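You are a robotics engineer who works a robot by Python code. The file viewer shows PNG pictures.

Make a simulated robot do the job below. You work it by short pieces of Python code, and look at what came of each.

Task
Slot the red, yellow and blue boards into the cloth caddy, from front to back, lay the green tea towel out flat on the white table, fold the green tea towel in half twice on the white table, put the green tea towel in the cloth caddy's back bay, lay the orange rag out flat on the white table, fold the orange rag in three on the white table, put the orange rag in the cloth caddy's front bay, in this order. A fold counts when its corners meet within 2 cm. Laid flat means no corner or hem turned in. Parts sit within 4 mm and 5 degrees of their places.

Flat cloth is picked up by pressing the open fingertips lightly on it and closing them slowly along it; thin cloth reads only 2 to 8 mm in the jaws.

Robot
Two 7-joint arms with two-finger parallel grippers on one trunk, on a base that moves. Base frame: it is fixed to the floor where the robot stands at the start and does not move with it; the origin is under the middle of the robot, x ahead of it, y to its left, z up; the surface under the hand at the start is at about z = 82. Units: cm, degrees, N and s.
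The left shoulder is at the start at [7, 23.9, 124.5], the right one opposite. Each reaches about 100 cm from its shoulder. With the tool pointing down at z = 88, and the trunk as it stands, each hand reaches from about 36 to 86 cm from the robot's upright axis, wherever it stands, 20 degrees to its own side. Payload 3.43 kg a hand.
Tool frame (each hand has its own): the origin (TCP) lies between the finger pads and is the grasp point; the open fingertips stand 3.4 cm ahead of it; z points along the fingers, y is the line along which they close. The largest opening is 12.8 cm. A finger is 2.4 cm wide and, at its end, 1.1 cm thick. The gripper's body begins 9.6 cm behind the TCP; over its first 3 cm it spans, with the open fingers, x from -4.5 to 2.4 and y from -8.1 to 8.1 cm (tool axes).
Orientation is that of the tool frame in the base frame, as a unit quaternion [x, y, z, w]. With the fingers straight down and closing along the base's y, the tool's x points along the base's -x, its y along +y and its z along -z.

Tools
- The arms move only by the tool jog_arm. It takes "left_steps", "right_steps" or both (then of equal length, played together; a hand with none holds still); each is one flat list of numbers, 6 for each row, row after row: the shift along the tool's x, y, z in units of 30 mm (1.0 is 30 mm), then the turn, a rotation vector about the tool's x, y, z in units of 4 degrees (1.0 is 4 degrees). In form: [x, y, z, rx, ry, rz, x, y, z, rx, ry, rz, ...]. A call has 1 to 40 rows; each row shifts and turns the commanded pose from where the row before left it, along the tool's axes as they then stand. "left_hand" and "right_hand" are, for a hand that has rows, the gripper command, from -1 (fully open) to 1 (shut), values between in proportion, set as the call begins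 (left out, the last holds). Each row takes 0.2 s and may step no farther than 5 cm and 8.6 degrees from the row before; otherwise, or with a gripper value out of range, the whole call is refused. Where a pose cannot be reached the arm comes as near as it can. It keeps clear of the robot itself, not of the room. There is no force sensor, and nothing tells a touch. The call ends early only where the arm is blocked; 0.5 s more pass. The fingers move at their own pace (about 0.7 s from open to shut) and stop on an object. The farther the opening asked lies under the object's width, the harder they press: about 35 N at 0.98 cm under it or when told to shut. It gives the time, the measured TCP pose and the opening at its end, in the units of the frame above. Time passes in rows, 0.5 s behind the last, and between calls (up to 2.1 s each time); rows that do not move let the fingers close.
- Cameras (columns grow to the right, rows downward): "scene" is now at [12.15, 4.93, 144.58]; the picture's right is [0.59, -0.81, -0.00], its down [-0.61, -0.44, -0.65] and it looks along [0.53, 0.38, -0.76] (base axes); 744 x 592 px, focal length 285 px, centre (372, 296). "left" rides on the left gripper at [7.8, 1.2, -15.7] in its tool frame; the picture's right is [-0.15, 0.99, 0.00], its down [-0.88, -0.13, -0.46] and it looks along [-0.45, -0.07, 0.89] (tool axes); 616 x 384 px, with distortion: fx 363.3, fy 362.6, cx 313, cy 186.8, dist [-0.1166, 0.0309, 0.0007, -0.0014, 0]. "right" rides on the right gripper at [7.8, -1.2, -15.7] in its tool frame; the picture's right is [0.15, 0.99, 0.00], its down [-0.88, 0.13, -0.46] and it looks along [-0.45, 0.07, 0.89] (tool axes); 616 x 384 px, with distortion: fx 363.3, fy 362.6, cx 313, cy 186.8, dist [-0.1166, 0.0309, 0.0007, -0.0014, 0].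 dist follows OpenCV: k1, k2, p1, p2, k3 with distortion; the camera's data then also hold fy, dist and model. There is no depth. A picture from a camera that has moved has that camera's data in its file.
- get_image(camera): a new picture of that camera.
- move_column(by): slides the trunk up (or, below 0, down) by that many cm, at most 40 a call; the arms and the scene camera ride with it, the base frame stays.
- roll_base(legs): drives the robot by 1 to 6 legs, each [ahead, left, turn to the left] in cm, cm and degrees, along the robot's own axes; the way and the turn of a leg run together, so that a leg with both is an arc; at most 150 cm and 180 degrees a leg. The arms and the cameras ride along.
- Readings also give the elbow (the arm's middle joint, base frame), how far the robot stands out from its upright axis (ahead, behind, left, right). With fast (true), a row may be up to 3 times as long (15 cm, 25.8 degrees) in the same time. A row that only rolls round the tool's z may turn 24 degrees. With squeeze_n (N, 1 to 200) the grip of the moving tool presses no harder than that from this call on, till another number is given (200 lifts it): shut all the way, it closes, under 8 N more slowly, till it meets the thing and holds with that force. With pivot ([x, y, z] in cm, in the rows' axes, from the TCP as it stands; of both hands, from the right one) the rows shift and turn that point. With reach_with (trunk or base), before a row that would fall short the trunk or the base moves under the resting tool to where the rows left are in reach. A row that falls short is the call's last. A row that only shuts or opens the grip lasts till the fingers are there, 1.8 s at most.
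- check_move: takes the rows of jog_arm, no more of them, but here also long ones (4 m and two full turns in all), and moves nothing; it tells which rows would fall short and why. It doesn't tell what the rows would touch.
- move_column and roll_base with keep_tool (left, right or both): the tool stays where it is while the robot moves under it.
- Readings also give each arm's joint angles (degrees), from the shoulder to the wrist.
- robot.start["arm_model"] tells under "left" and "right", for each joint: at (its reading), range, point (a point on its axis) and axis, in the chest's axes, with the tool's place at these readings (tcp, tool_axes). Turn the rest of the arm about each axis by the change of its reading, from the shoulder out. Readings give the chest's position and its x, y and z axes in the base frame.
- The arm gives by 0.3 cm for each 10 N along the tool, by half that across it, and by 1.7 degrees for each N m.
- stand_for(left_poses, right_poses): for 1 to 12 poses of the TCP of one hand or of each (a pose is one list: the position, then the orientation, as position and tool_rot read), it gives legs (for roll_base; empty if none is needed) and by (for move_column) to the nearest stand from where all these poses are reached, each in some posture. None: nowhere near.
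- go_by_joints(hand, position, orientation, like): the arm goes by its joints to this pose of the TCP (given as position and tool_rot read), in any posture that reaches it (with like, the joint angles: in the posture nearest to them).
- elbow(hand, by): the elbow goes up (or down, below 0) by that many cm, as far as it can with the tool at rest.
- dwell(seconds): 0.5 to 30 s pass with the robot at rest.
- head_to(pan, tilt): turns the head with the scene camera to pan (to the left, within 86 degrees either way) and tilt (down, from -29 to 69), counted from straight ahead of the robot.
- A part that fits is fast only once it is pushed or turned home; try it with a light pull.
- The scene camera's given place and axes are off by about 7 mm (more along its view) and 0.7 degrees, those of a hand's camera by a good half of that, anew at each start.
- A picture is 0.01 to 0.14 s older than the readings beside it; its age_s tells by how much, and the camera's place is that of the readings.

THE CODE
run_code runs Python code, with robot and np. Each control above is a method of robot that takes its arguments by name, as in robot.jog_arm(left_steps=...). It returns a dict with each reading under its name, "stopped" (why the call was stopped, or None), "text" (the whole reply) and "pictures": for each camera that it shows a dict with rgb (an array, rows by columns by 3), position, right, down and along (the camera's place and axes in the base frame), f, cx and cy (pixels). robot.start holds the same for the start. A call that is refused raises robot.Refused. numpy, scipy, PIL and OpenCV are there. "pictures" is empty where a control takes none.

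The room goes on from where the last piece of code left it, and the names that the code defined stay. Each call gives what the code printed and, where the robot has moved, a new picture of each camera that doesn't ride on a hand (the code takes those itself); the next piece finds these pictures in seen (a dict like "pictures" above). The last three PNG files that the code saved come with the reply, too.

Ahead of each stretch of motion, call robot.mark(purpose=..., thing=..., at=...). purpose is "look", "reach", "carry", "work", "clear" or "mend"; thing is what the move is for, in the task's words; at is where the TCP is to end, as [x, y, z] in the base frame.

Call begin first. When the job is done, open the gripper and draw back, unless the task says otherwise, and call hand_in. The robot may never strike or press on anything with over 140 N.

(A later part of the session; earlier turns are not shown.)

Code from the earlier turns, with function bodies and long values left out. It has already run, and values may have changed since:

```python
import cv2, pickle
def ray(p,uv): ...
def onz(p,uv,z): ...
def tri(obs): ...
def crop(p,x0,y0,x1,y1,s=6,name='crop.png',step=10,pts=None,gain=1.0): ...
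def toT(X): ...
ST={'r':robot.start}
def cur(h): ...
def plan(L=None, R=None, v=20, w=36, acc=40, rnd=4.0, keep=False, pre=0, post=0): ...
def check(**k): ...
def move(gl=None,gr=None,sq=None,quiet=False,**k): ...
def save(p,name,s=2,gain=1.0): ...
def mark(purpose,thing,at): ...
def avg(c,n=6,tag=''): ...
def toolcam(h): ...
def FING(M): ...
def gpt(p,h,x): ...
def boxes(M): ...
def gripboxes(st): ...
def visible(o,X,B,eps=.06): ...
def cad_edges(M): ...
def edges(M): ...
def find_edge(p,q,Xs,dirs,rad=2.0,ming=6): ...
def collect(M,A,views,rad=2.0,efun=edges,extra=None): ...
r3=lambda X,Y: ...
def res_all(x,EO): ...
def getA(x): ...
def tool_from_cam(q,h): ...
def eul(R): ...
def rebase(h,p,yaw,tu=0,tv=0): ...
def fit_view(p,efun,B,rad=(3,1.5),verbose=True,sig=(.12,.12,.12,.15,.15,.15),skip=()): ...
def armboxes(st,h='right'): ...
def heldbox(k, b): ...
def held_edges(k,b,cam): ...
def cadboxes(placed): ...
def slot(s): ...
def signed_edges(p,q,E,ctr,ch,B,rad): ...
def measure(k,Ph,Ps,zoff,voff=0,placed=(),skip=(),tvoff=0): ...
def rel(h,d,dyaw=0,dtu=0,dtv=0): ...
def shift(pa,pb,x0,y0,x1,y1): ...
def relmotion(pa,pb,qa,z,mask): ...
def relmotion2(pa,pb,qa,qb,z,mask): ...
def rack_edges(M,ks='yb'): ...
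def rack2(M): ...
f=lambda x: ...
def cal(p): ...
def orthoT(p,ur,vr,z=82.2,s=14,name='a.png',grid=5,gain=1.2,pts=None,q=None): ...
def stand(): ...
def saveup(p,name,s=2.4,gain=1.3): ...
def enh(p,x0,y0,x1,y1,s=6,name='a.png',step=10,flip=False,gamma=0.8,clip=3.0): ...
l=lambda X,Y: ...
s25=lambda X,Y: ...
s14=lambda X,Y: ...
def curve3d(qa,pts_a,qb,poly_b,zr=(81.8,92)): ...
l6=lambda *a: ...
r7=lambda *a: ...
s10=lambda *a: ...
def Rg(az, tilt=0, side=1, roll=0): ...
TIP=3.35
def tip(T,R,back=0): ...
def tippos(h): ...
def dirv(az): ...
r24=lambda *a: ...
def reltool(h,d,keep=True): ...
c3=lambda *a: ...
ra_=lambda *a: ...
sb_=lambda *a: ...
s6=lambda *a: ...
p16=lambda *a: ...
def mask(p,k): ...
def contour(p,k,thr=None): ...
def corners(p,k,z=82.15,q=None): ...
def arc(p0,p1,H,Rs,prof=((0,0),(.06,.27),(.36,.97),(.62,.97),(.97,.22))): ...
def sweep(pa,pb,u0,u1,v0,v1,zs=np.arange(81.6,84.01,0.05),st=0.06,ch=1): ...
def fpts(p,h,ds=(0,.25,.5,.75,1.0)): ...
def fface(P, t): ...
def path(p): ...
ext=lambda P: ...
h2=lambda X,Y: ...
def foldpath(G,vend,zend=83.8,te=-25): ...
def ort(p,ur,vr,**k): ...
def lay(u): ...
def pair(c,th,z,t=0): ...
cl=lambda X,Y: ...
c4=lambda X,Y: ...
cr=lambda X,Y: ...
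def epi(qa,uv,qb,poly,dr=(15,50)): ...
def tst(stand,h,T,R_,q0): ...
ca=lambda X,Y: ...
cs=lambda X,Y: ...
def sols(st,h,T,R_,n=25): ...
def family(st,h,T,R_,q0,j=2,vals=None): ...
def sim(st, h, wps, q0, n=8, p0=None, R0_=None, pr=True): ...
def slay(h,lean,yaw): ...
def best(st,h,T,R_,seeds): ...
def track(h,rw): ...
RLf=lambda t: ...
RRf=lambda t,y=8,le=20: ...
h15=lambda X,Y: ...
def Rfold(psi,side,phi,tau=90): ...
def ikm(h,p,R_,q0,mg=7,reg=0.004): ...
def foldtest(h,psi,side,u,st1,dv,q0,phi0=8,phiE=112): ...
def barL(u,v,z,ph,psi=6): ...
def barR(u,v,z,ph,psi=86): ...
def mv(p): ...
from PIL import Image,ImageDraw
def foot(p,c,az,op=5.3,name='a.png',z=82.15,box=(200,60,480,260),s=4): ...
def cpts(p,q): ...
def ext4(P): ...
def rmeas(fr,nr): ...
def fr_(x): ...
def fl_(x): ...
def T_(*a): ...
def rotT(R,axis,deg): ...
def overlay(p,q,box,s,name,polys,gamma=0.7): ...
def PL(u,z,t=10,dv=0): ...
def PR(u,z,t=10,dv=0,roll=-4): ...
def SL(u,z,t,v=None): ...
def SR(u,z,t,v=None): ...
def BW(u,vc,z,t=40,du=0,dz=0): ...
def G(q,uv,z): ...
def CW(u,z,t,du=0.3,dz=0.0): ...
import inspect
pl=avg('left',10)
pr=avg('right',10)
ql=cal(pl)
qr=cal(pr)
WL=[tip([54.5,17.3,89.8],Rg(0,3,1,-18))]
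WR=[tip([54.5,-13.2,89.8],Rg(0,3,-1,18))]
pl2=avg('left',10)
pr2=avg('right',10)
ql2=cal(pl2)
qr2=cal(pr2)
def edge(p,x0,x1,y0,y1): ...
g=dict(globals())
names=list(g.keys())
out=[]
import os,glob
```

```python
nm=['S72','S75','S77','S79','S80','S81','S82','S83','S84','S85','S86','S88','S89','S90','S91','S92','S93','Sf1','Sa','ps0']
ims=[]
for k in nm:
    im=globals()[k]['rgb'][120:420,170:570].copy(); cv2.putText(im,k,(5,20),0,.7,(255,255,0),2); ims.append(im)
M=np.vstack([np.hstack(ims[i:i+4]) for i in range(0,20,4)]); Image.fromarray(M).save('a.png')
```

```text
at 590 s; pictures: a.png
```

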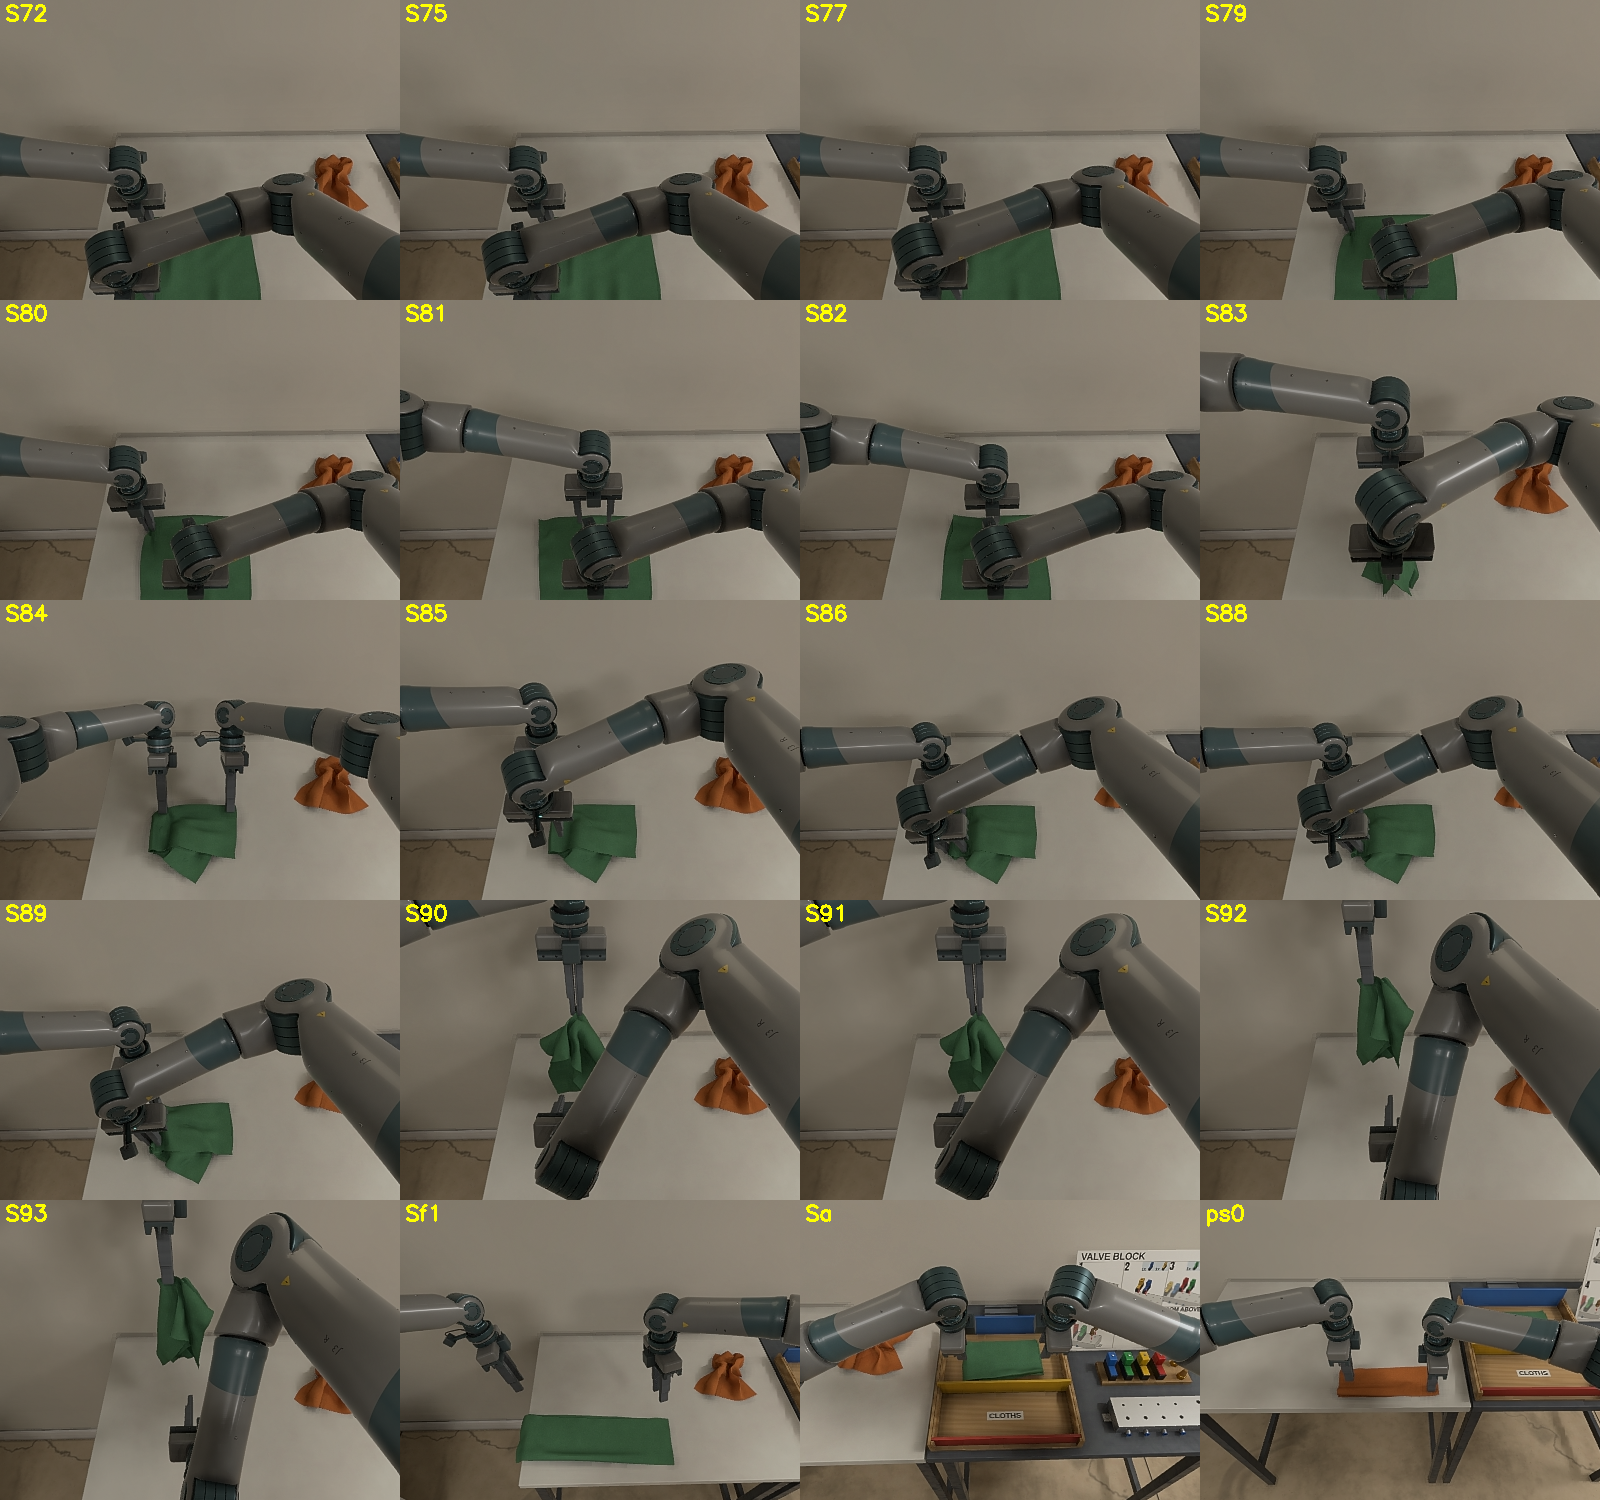

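```python
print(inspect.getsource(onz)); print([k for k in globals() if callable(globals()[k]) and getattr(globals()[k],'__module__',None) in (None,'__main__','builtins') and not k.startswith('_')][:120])
def edge2(p,xs,yfun,hw=6):
    R=cv2.GaussianBlur(p['rgb'][...,0].astype(np.float32),(3,1),0); out=[]
    for x in xs:
        y0=int(yfun(x))-hw; col=R[y0:y0+2*hw+1,x]; g=np.diff(col); k=int(np.argmax(g[1:-1]))+1
        a,b,c=g[k-1],g[k],g[k+1]; d=0.5*(a-c)/(a-2*b+c+1e-9); out.append((x,y0+k+0.5+d))
    return np.array(out)
E1=edge2(pr,range(246,375),lambda x:np.interp(x,[245,270,310,376],[75,83,92,109]))
E2=edge2(pr2,range(263,414),lambda x:np.interp(x,[261,298,360,415],[87,97,105,116]))
F1=edge2(pl,range(258,379),lambda x:np.interp(x,[256,320,365,380],[103,85,75,74]))
F2=edge2(pl2,range(225,368),lambda x:np.interp(x,[223,245,270,350,369],[115,113,105,91,90]))
def prof(qa,Ea,qb,Eb):
    zs=np.arange(82.2,84.8,0.02); res=[]
    A=[np.array([toT(P) for P in onz(qa,[tuple(e) for e in Ea],z)]) for z in zs]
    B=[np.array([toT(P) for P in onz(qb,[tuple(e) for e in Eb],z)]) for z in zs]
    for i in range(0,len(Eb),5):
        d=[]
        for a,b in zip(A,B):
            o=np.argsort(a[:,0]); d.append(abs(np.interp(b[i,0],a[o,0],a[o,1])-b[i,1]))
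        k=int(np.argmin(d)); res.append((Eb[i,0],*B[k][i]))
    return np.array(res)
print(prof(qr,E1,qr2,E2).round(2)); print(prof(ql,F1,ql2,F2).round(2))
```

```text
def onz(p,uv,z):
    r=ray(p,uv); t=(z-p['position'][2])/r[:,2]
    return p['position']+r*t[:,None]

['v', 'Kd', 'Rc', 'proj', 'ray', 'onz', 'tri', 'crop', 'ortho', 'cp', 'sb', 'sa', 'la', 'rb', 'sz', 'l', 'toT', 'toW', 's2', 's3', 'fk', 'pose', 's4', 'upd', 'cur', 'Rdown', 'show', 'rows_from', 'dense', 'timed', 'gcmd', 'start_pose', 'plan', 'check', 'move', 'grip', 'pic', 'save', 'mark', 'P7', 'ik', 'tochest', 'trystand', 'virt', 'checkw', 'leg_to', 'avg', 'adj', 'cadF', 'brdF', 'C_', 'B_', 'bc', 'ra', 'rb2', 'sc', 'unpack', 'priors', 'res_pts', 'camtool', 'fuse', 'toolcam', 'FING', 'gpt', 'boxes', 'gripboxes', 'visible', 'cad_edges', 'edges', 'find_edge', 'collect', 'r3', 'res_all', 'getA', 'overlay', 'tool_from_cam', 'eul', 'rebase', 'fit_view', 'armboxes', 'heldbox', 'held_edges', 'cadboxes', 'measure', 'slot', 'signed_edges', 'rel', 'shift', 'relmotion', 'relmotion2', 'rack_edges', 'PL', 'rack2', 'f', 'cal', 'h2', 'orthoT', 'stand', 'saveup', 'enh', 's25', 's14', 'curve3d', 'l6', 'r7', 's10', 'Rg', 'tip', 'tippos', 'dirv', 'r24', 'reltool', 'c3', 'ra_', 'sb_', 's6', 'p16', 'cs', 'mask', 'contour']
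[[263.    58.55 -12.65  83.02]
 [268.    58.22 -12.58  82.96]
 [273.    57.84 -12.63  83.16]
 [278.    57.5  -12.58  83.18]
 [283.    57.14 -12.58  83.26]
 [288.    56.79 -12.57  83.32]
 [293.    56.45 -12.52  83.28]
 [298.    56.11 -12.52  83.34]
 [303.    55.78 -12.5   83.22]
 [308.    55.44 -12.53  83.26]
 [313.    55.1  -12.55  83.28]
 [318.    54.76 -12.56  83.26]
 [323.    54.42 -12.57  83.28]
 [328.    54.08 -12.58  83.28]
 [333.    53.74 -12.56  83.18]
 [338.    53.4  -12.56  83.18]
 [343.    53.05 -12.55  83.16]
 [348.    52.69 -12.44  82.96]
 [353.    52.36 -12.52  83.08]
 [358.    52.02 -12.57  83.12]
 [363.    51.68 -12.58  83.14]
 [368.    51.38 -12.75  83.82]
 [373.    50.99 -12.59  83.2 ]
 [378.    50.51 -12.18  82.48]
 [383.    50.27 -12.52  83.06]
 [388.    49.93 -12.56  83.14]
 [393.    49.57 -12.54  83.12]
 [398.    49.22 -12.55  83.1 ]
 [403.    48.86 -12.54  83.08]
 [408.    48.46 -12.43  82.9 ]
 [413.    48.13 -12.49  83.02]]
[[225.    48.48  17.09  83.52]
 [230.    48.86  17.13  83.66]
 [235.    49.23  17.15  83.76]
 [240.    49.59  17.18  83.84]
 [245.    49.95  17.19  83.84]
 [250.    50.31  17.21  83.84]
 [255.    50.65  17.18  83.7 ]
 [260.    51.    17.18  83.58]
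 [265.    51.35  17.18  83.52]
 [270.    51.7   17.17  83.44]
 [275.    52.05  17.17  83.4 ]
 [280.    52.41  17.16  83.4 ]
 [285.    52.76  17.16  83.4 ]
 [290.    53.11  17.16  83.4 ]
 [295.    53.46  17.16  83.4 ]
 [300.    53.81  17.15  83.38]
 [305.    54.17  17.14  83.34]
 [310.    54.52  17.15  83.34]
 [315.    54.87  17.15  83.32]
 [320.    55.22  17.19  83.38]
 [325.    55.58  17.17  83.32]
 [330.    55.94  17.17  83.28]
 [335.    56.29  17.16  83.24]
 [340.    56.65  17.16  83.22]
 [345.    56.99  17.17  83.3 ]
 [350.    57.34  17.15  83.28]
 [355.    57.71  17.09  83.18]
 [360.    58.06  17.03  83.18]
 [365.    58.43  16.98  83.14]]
at 590 s; pictures: none, as the robot has not moved
```

```python
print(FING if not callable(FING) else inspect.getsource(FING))
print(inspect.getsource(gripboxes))
crop(pr2,190,45,310,190,s=7,name='a.png',gain=1.2); crop(pl2,325,45,445,190,s=7,name='b.png',gain=1.3)
crop(pr2,320,110,400,200,s=10,name='c.png',gain=1.3)
```

```text
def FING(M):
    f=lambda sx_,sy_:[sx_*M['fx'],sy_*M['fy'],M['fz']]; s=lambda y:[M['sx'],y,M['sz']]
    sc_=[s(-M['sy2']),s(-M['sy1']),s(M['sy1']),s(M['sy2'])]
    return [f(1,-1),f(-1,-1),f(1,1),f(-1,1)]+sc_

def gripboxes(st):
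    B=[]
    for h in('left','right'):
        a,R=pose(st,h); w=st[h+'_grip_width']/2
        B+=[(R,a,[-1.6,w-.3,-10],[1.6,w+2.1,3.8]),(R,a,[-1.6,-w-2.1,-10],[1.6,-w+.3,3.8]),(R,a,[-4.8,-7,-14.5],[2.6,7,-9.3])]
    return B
at 590 s; pictures: a.png, b.png, c.png
```

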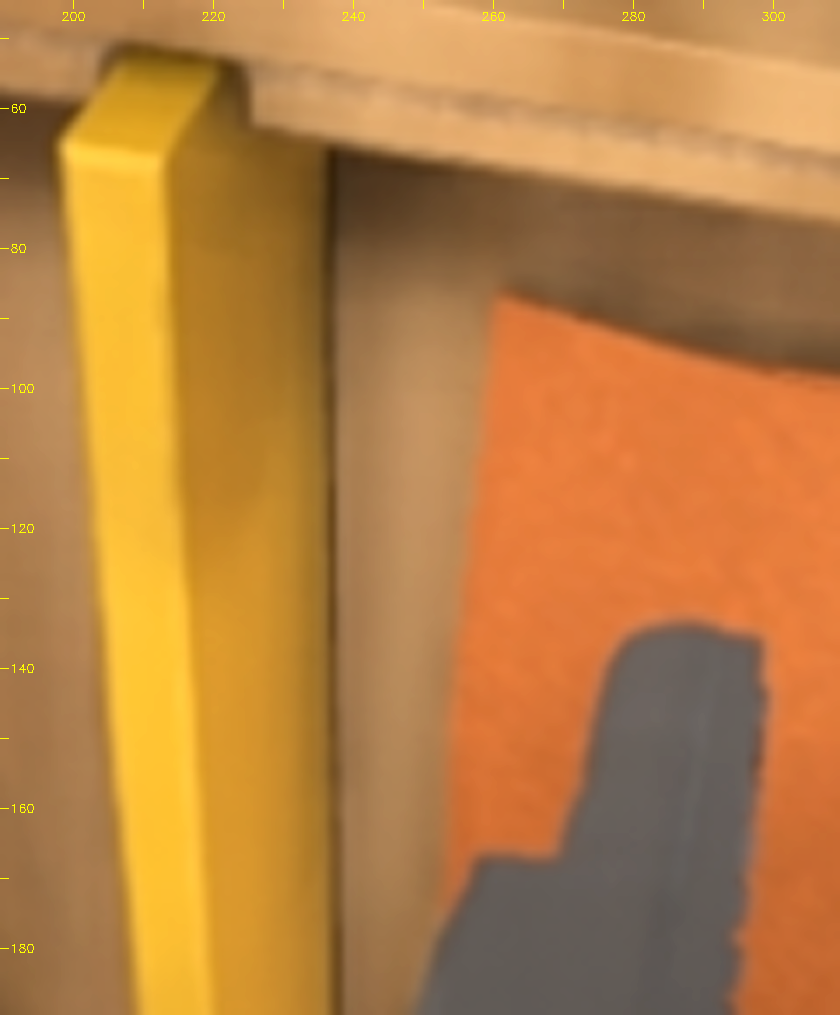

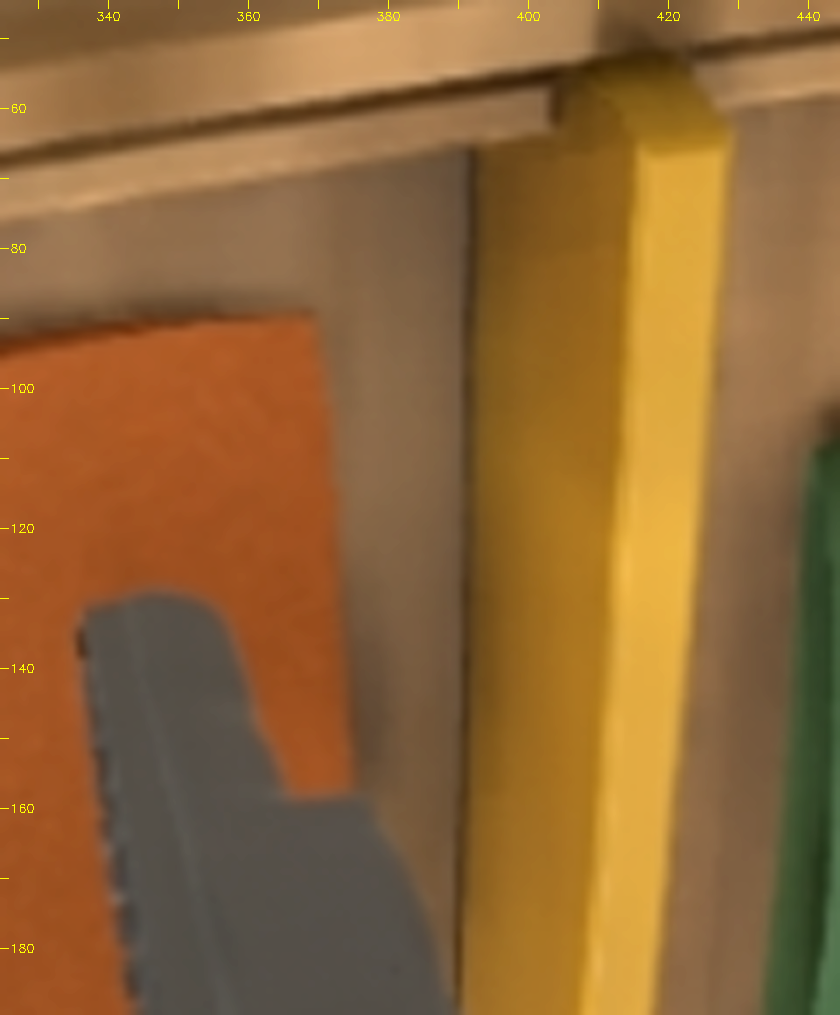

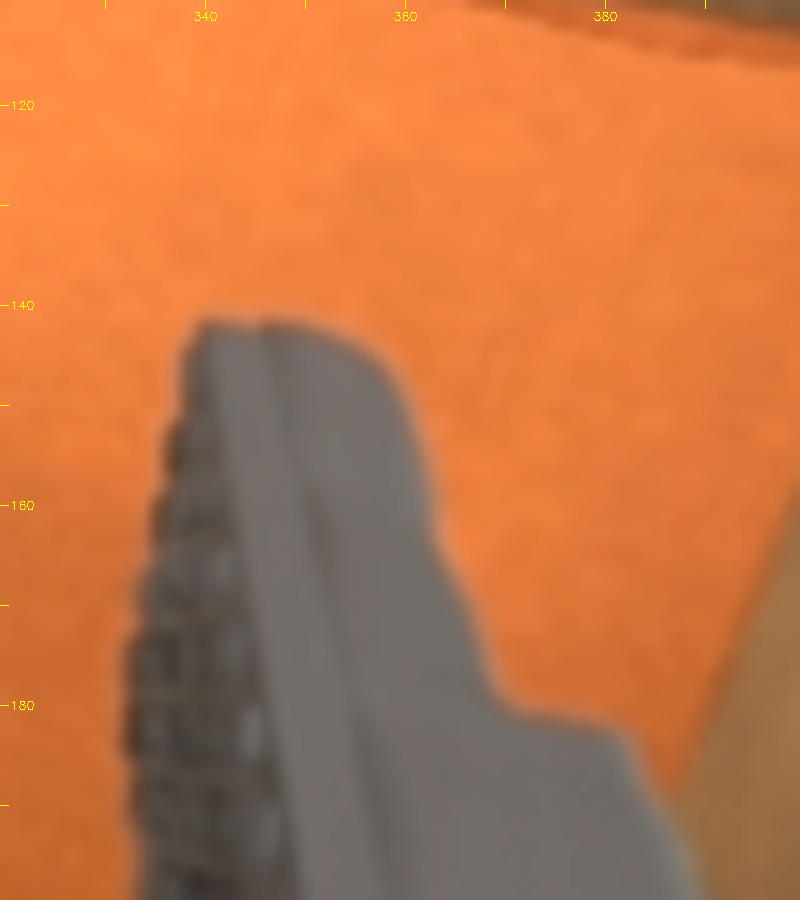

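```python
def intool(q,h,uv,xt=1.2):
    p,R=cur(h); r=R.T@ray(q,[uv])[0]; c=R.T@(np.array(q['position'])-p); t=(xt-c[0])/r[0]; return (c+t*r).round(2)
for uv in [(299,136),(287,133.5),(279,136),(276,141),(269,166.5),(258,167),(249,188),(235,235),(215,292)]: print(uv,intool(qr2,'right',uv))
for uv in [(340,141.5),(350,142),(358,146),(361,153),(370,180),(382,183),(389,198)]: print(uv,intool(qr2,'right',uv))
print('R board foot',[G(qr2,uv,82.6) for uv in [(237,70),(237,120),(238,185)]],'top',[G(qr2,uv,87.4) for uv in [(213,68),(215.5,120),(220,185),(198.5,66)]])
print('L board foot',[G(ql2,uv,82.6) for uv in [(391.5,70),(391,120),(390,180)]],'top',[G(ql2,uv,87.4) for uv in [(416,67),(413,120),(408,185),(429,65)]])
print('R hem',[G(qr2,uv,82.9) for uv in [(260.5,88),(258.5,105),(256.5,125),(254,150),(252.5,172)]])
print('L hem',[G(ql2,uv,82.95) for uv in [(369.5,91),(371.5,105),(373.5,125),(375,150)]])
```

```text
(299, 136) [ 1.2  -1.03  2.98]
(287, 133.5) [ 1.2  -1.65  3.11]
(279, 136) [ 1.2  -2.02  2.59]
(276, 141) [ 1.2  -2.1   1.84]
(269, 166.5) [ 1.2  -2.1  -1.13]
(258, 167) [ 1.2  -2.53 -1.31]
(249, 188) [ 1.2  -2.6  -3.15]
(235, 235) [ 1.2  -2.55 -6.03]
(215, 292) [ 1.2  -2.58 -8.34]
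(340, 141.5) [1.2  1.09 3.  ]
(350, 142) [1.2  1.62 3.14]
(358, 146) [1.2  2.   2.71]
(361, 153) [1.2  2.04 1.79]
(370, 180) [ 1.2   2.08 -1.15]
(382, 183) [ 1.2   2.56 -1.29]
(389, 198) [ 1.2   2.63 -2.53]
R board foot [array([ 60.44, -13.41,  82.6 ]), array([60.47, -9.28, 82.6 ]), array([60.46, -2.29, 82.6 ])] top [array([ 60.5, -16. ,  87.4]), array([ 60.52, -12.63,  87.4 ]), array([60.5 , -7.11, 87.4 ]), array([ 61.29, -15.99,  87.4 ])]
L board foot [array([60.46, 17.91, 82.6 ]), array([60.45, 13.65, 82.6 ]), array([60.45,  7.09, 82.6 ])] top [array([60.57, 20.51, 87.4 ]), array([60.57, 16.93, 87.4 ]), array([60.52, 11.19, 87.4 ]), array([61.31, 20.51, 87.4 ])]
R hem [array([ 58.74, -12.5 ,  82.9 ]), array([ 58.84, -11.11,  82.9 ]), array([58.93, -9.34, 82.9 ]), array([59.06, -6.88, 82.9 ]), array([59.14, -4.46, 82.9 ])]
L hem [array([58.78, 16.73, 82.95]), array([58.89, 15.53, 82.95]), array([58.99, 13.71, 82.95]), array([59.06, 11.19, 82.95])]
at 590 s; pictures: none, as the robot has not moved
```

```python
TT=14; WO=10.5
def NP(u,z,v,side,t=TT,w=WO):
    e=np.array([np.cos(np.radians(t)),0,np.sin(np.radians(t))])
    return tip(np.array([u,v,z])+e*w/2,Rg(0,t,side))
vl_,vr_=15.3,-11.0
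WL=[NP(59.0,89.0,vl_,1),NP(59.1,84.4,vl_,1)]; WR=[NP(59.0,89.0,vr_,-1),NP(59.1,84.4,vr_,-1)]
c=check(L=WL+[NP(59.1,82.7,vl_,1)],R=WR+[NP(59.1,82.7,vr_,-1)],v=12)
crop(pr,55,55,185,200,s=6,name='a.png',gain=1.3); crop(pr2,0,70,180,200,s=6,name='b.png',gain=1.3)
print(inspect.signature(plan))
```

```text
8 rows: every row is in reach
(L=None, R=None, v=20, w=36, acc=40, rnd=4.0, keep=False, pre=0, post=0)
at 590 s; pictures: scene, a.png, b.png
```

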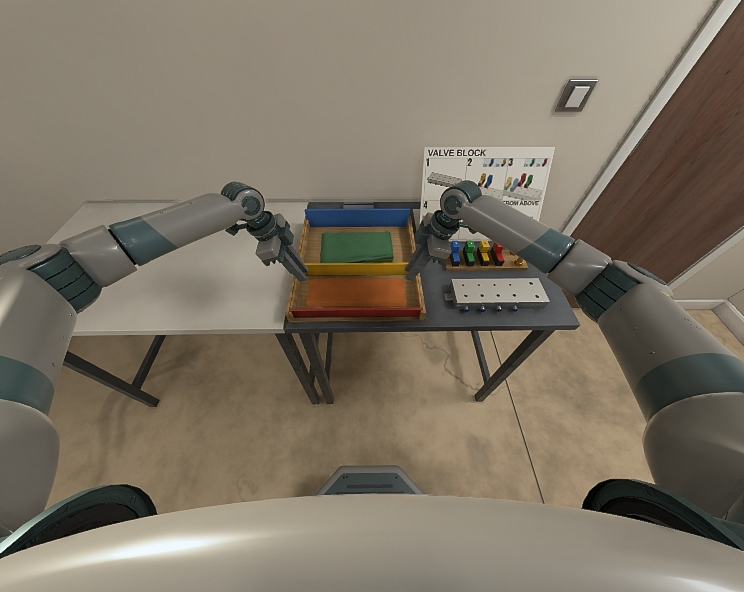

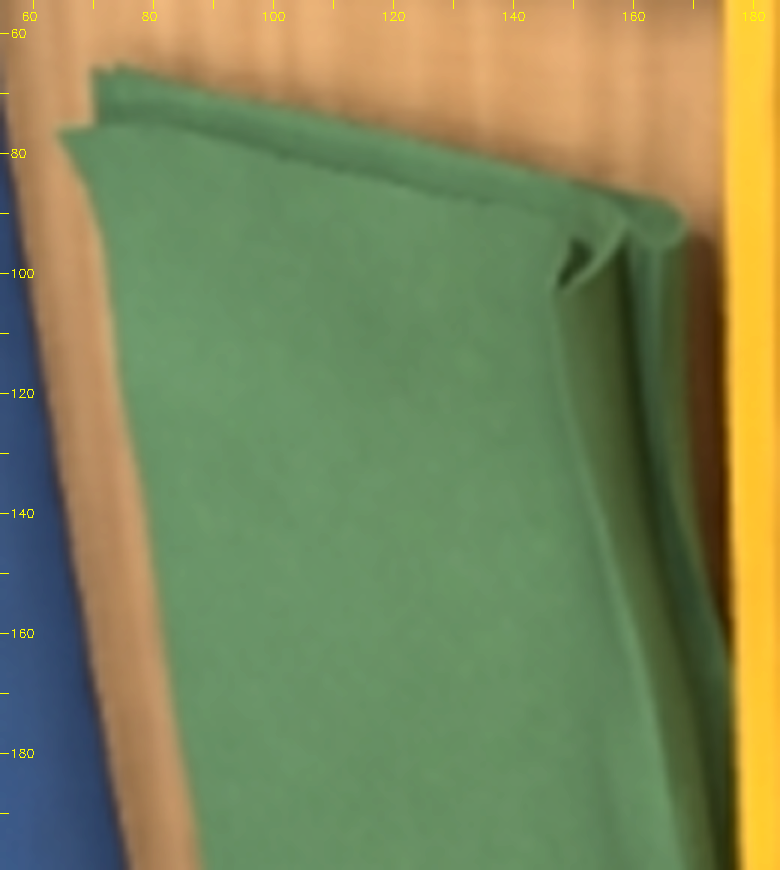

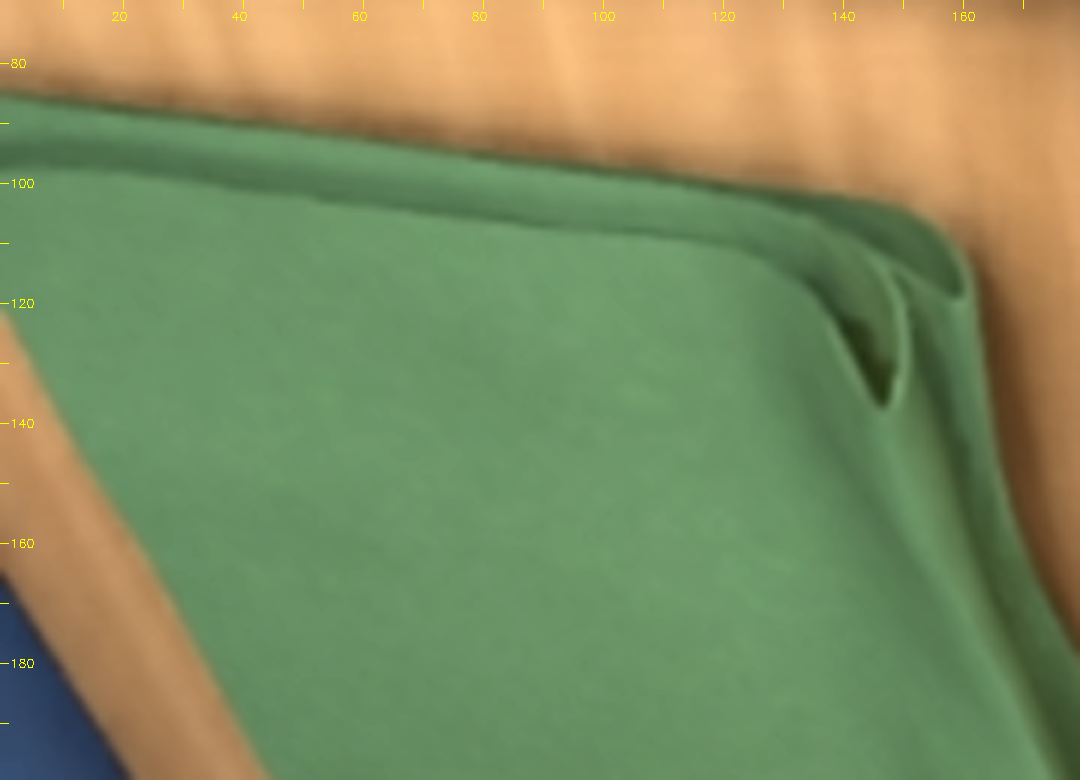

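```python
for a,b in [((147.5,102.5),(146.5,137.5)),((165,96),(159,119.5))]:
    P,r=tri([(qr,a),(qr2,b)]); print(toT(P).round(2),r)
print([G(qr2,uv,83.6) for uv in [(130,113),(120,110.5),(100,108),(60,104)]])
print([G(ql2,uv,83.6) for uv in [(443,108),(470,102),(500,95),(540,88)]])
```

```text
[65.89 -9.31 86.15] [0.03, 0.03]
[65.69 -9.6  84.38] [0.01, 0.01]
[array([68.34, -9.15, 83.6 ]), array([69.11, -9.25, 83.6 ]), array([70.71, -9.2 , 83.6 ]), array([74.03, -9.01, 83.6 ])]
[array([64.13, 14.73, 83.6 ]), array([66.19, 14.9 , 83.6 ]), array([68.51, 15.12, 83.6 ]), array([71.7 , 15.22, 83.6 ])]
at 590 s; pictures: none, as the robot has not moved
```

```python
WO=11.5
def NP(u,z,v,side,t=TT):
    e=np.array([np.cos(np.radians(t)),0,np.sin(np.radians(t))])
    return tip(np.array([u,v,z])+e*WO/2,Rg(0,t,side))
WL=[NP(58.9,89.6,vl_,1),NP(59.1,84.3,vl_,1)]; WR=[NP(58.9,89.6,vr_,-1),NP(59.1,84.3,vr_,-1)]
c=check(L=WL,R=WR,v=9,rnd=1.5)
if 'short' not in c['text']:
    mark('mend','orange rag',toT(WR[-1][1][:,2])*0+WR[-1][0])
    move(L=WL,R=WR,gl=WO,gr=WO,v=9,rnd=1.5)
    pl3=avg('left',8); pr3=avg('right',8); ql3=cal(pl3); qr3=cal(pr3)
    save(pl3,'l.png',2,1.1); save(pr3,'r.png',2,1.1)
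def nearpad(h):
    p,R=cur(h); w=ST['r'][h+'_grip_width']/2
    return min([toT(p+R@np.array([0,s*w,TIP])) for s in(-1,1)],key=lambda x:x[0]).round(2)
print(nearpad('left'),nearpad('right'))
```

```text
10 rows: every row is in reach
left T [64.03 15.22 88.91] yaw,tu,tv [-90.14   0.04 -13.78] grip 11.43 q [73.0, 23.4, -89.1, 67.6, 66.8, -69.1, -41.2] elb [ 32.59  36.63 119.46]
right T [ 63.87 -11.23  89.01] yaw,tu,tv [ 90.2   -0.1  -13.93] grip 11.53 q [66.3, 14.9, -74.6, 63.8, 55.4, -77.9, -43.0] elb [ 31.97 -33.29 115.28]
t 592.2 base T [-13.74  -0.69] -0.5 chest [-12.9   -0.83 131.24] stopped None
[59.28 15.24 84.29] [ 59.08 -11.26  84.37]
at 592 s; pictures: scene, l.png, r.png
```

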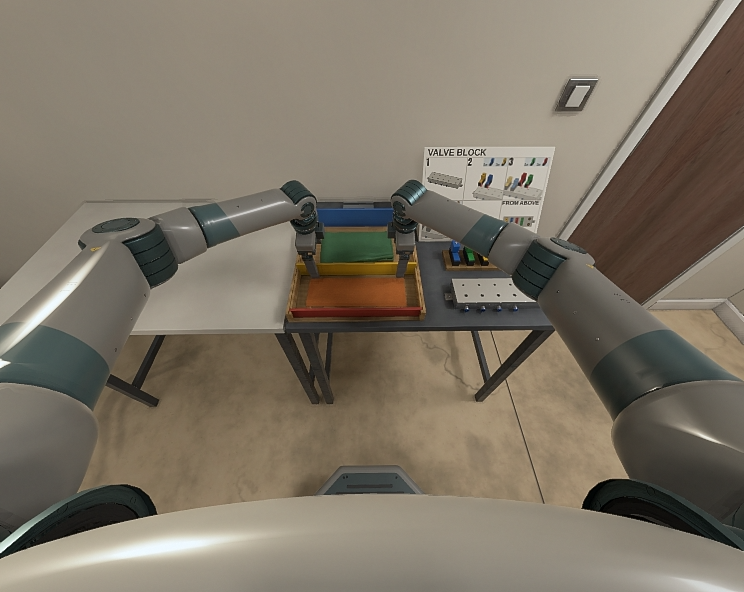

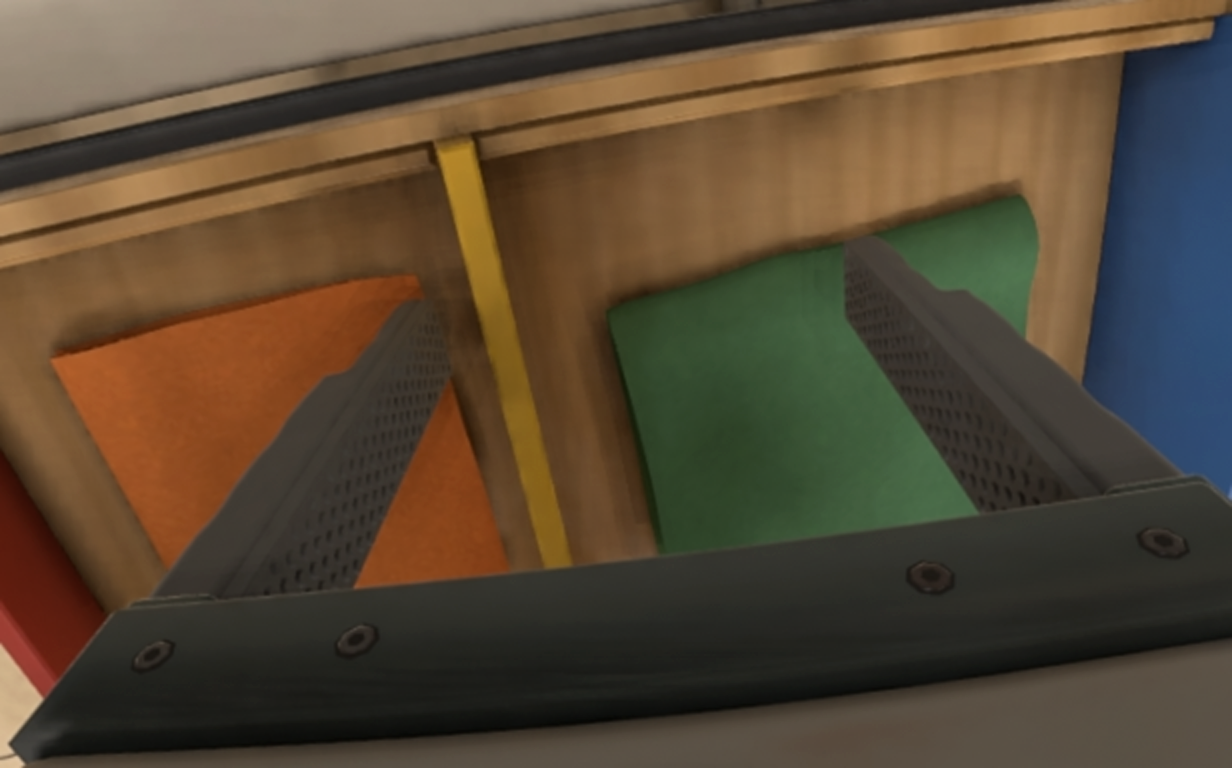

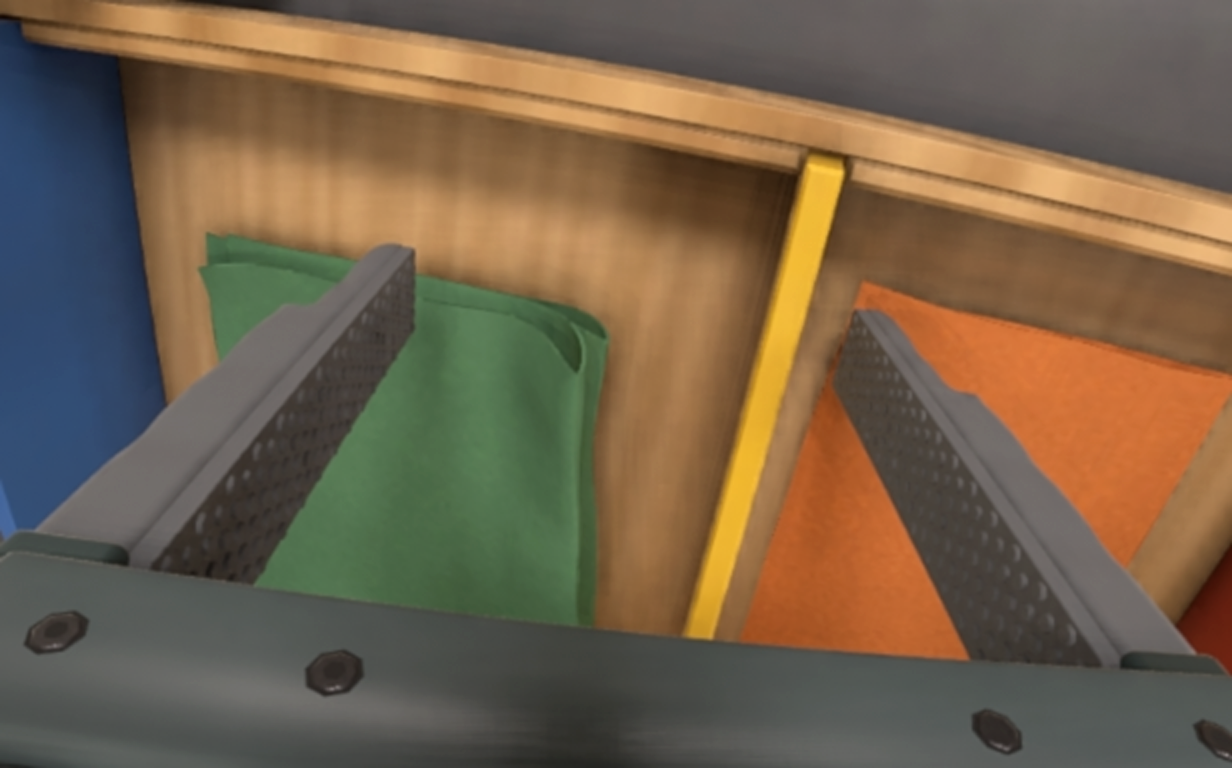

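```python
print('R corner',G(qr3,(431,141),82.95),'hem',G(qr3,(412,192),82.9),' near',G(qr3,(614,188),83.1))
print('L corner',G(ql3,(208.5,138),83.05),'hem',G(ql3,(228,197),82.95),' near',G(ql3,(26,179),83.15))
mark('mend','orange rag',NP(59.1,82.8,vr_,-1)[0])
move(L=[NP(59.05,82.83,vl_,1)],R=[NP(59.1,82.8,vr_+0.15,-1)],v=3)
print(nearpad('left'),nearpad('right'))
pl4=avg('left',8); pr4=avg('right',8); ql4=cal(pl4); qr4=cal(pr4)
crop(pr4,390,110,616,250,s=6,name='a.png',gain=1.2); crop(pl4,0,110,250,250,s=6,name='b.png',gain=1.5)
```

```text
R corner [ 58.82 -12.7   82.95] hem [59.  -9.3 82.9]  near [ 48.33 -12.58  83.1 ]
L corner [58.97 16.77 83.05] hem [59.1  12.68 82.95]  near [48.36 16.94 83.15]
left T [63.88 15.23 87.92] yaw,tu,tv [-90.12  -0.14 -13.93] grip 11.41 q [72.0, 23.0, -89.1, 66.6, 66.3, -68.0, -41.7] elb [ 32.46  36.47 118.96]
right T [ 64.05 -10.74  87.82] yaw,tu,tv [ 90.35  -0.04 -13.44] grip 11.51 q [66.1, 13.6, -75.8, 60.9, 55.9, -76.0, -44.0] elb [ 32.05 -32.3  115.09]
t 593.5 base T [-13.74  -0.69] -0.5 chest [-13.1   -0.94 131.4 ] stopped None
[59.15 15.24 83.3 ] [ 59.23 -10.78  83.22]
at 594 s; pictures: scene, a.png, b.png
```

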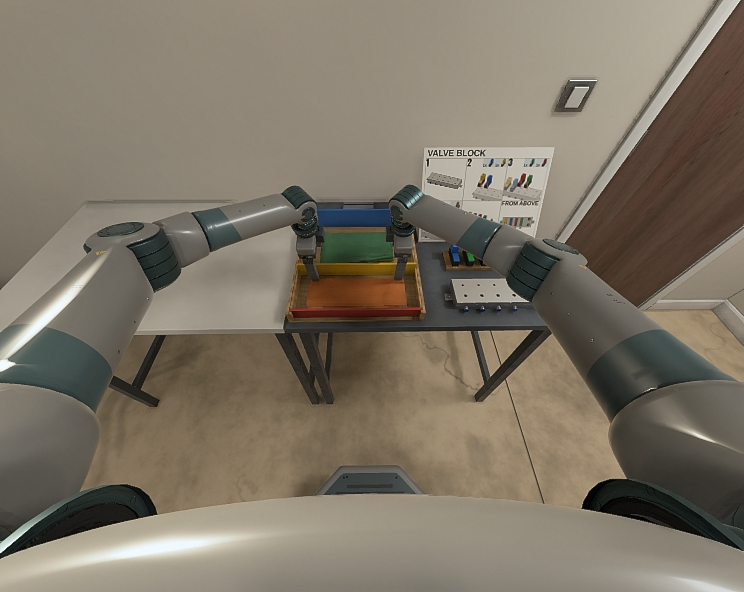

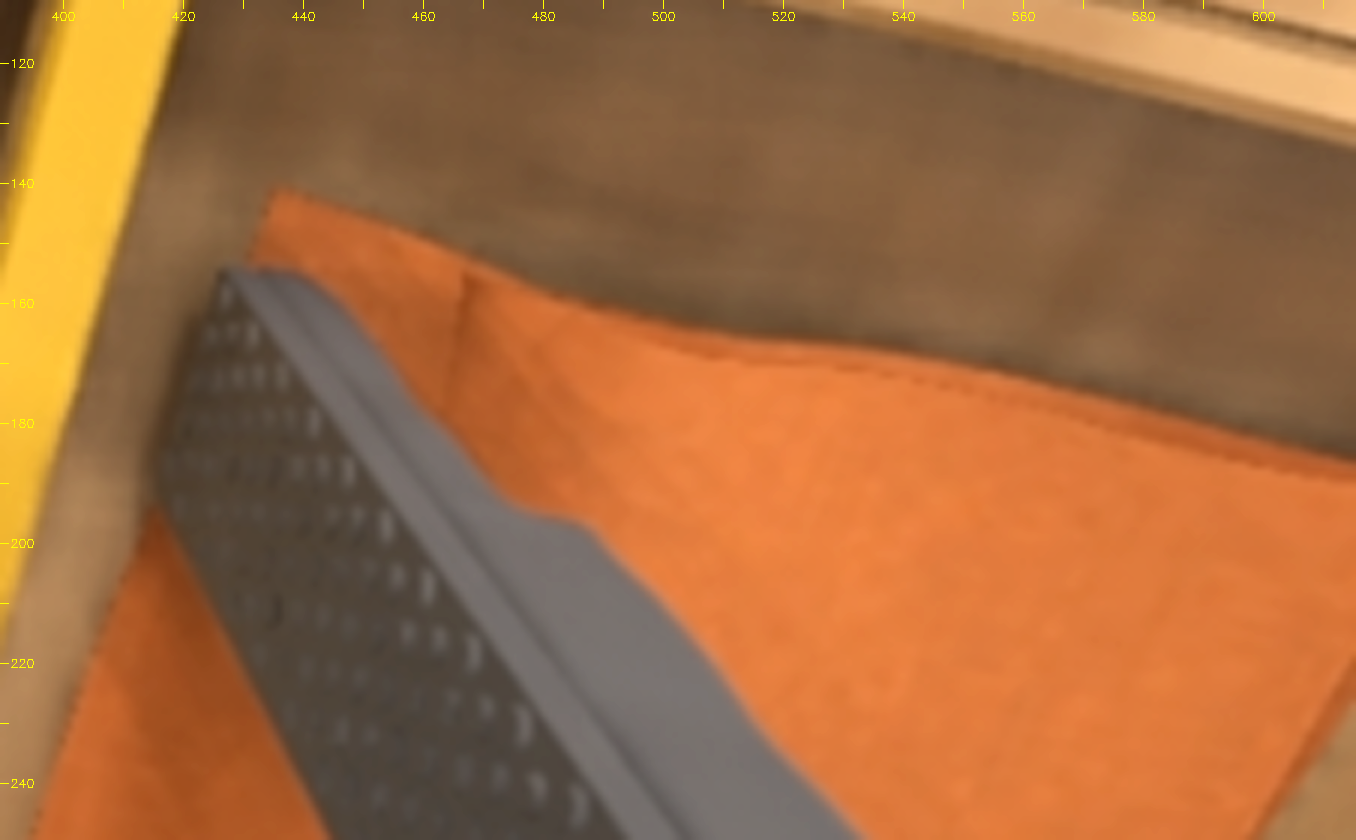

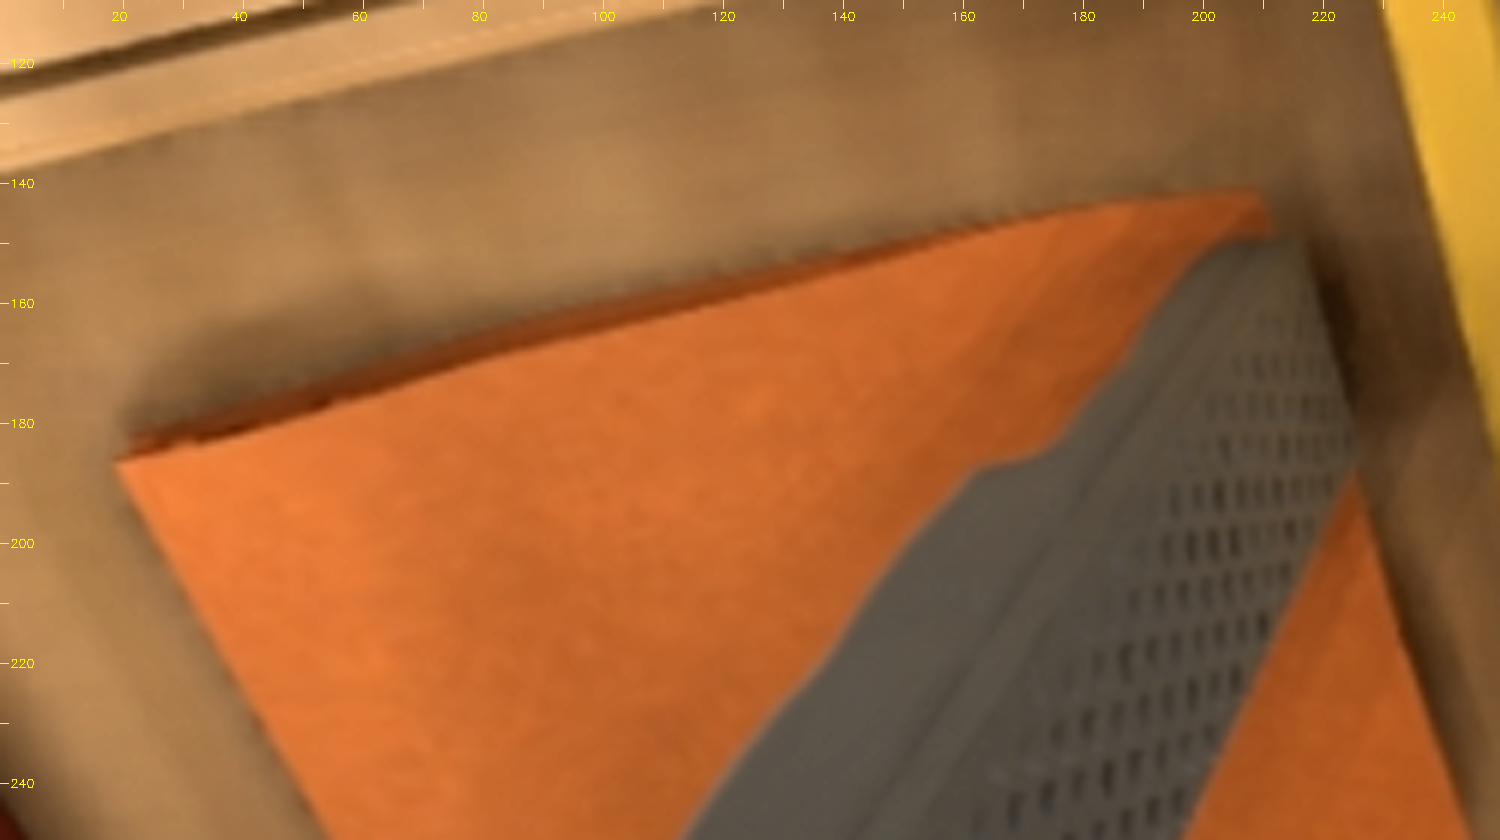

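```python
pr4=avg('right',12); qr4=cal(pr4); pl4=avg('left',12); ql4=cal(pl4)
enh(pr4,425,130,545,200,s=11,name='a.png',gamma=1.1); enh(pl4,120,125,225,195,s=12,name='b.png',gamma=1.1)
for uv,z in [((435.5,140.5),82.9),((467,155),82.9),((480,158),83.1),((490,161),83.3),((505,167),83.5),((520,170),83.5)]: print('R',uv,G(qr4,uv,z))
for uv,z in [((208.5,141),82.95),((188,143),83.1),((175,145),83.2),((160,149),83.3),((19,186),83.2)]: print('L',uv,G(ql4,uv,z))
print('board top R',G(qr4,(417,120),87.4),G(qr4,(395,200),87.4),'L',G(ql4,(231,120),87.4))
```

```text
R (435.5, 140.5) [ 58.8  -12.67  82.9 ]
R (467, 155) [ 56.97 -12.29  82.9 ]
R (480, 158) [ 56.32 -12.35  83.1 ]
R (490, 161) [ 55.84 -12.38  83.3 ]
R (505, 167) [ 55.06 -12.32  83.5 ]
R (520, 170) [ 54.28 -12.35  83.5 ]
L (208.5, 141) [58.81 16.85 82.95]
L (188, 143) [57.71 17.05 83.1 ]
L (175, 145) [57.01 17.14 83.2 ]
L (160, 149) [56.19 17.14 83.3 ]
L (19, 186) [48.26 16.98 83.2 ]
board top R [ 60.44 -14.63  87.4 ] [ 60.41 -10.88  87.4 ] L [60.41 18.88 87.4 ]
at 594 s; pictures: a.png, b.png
```

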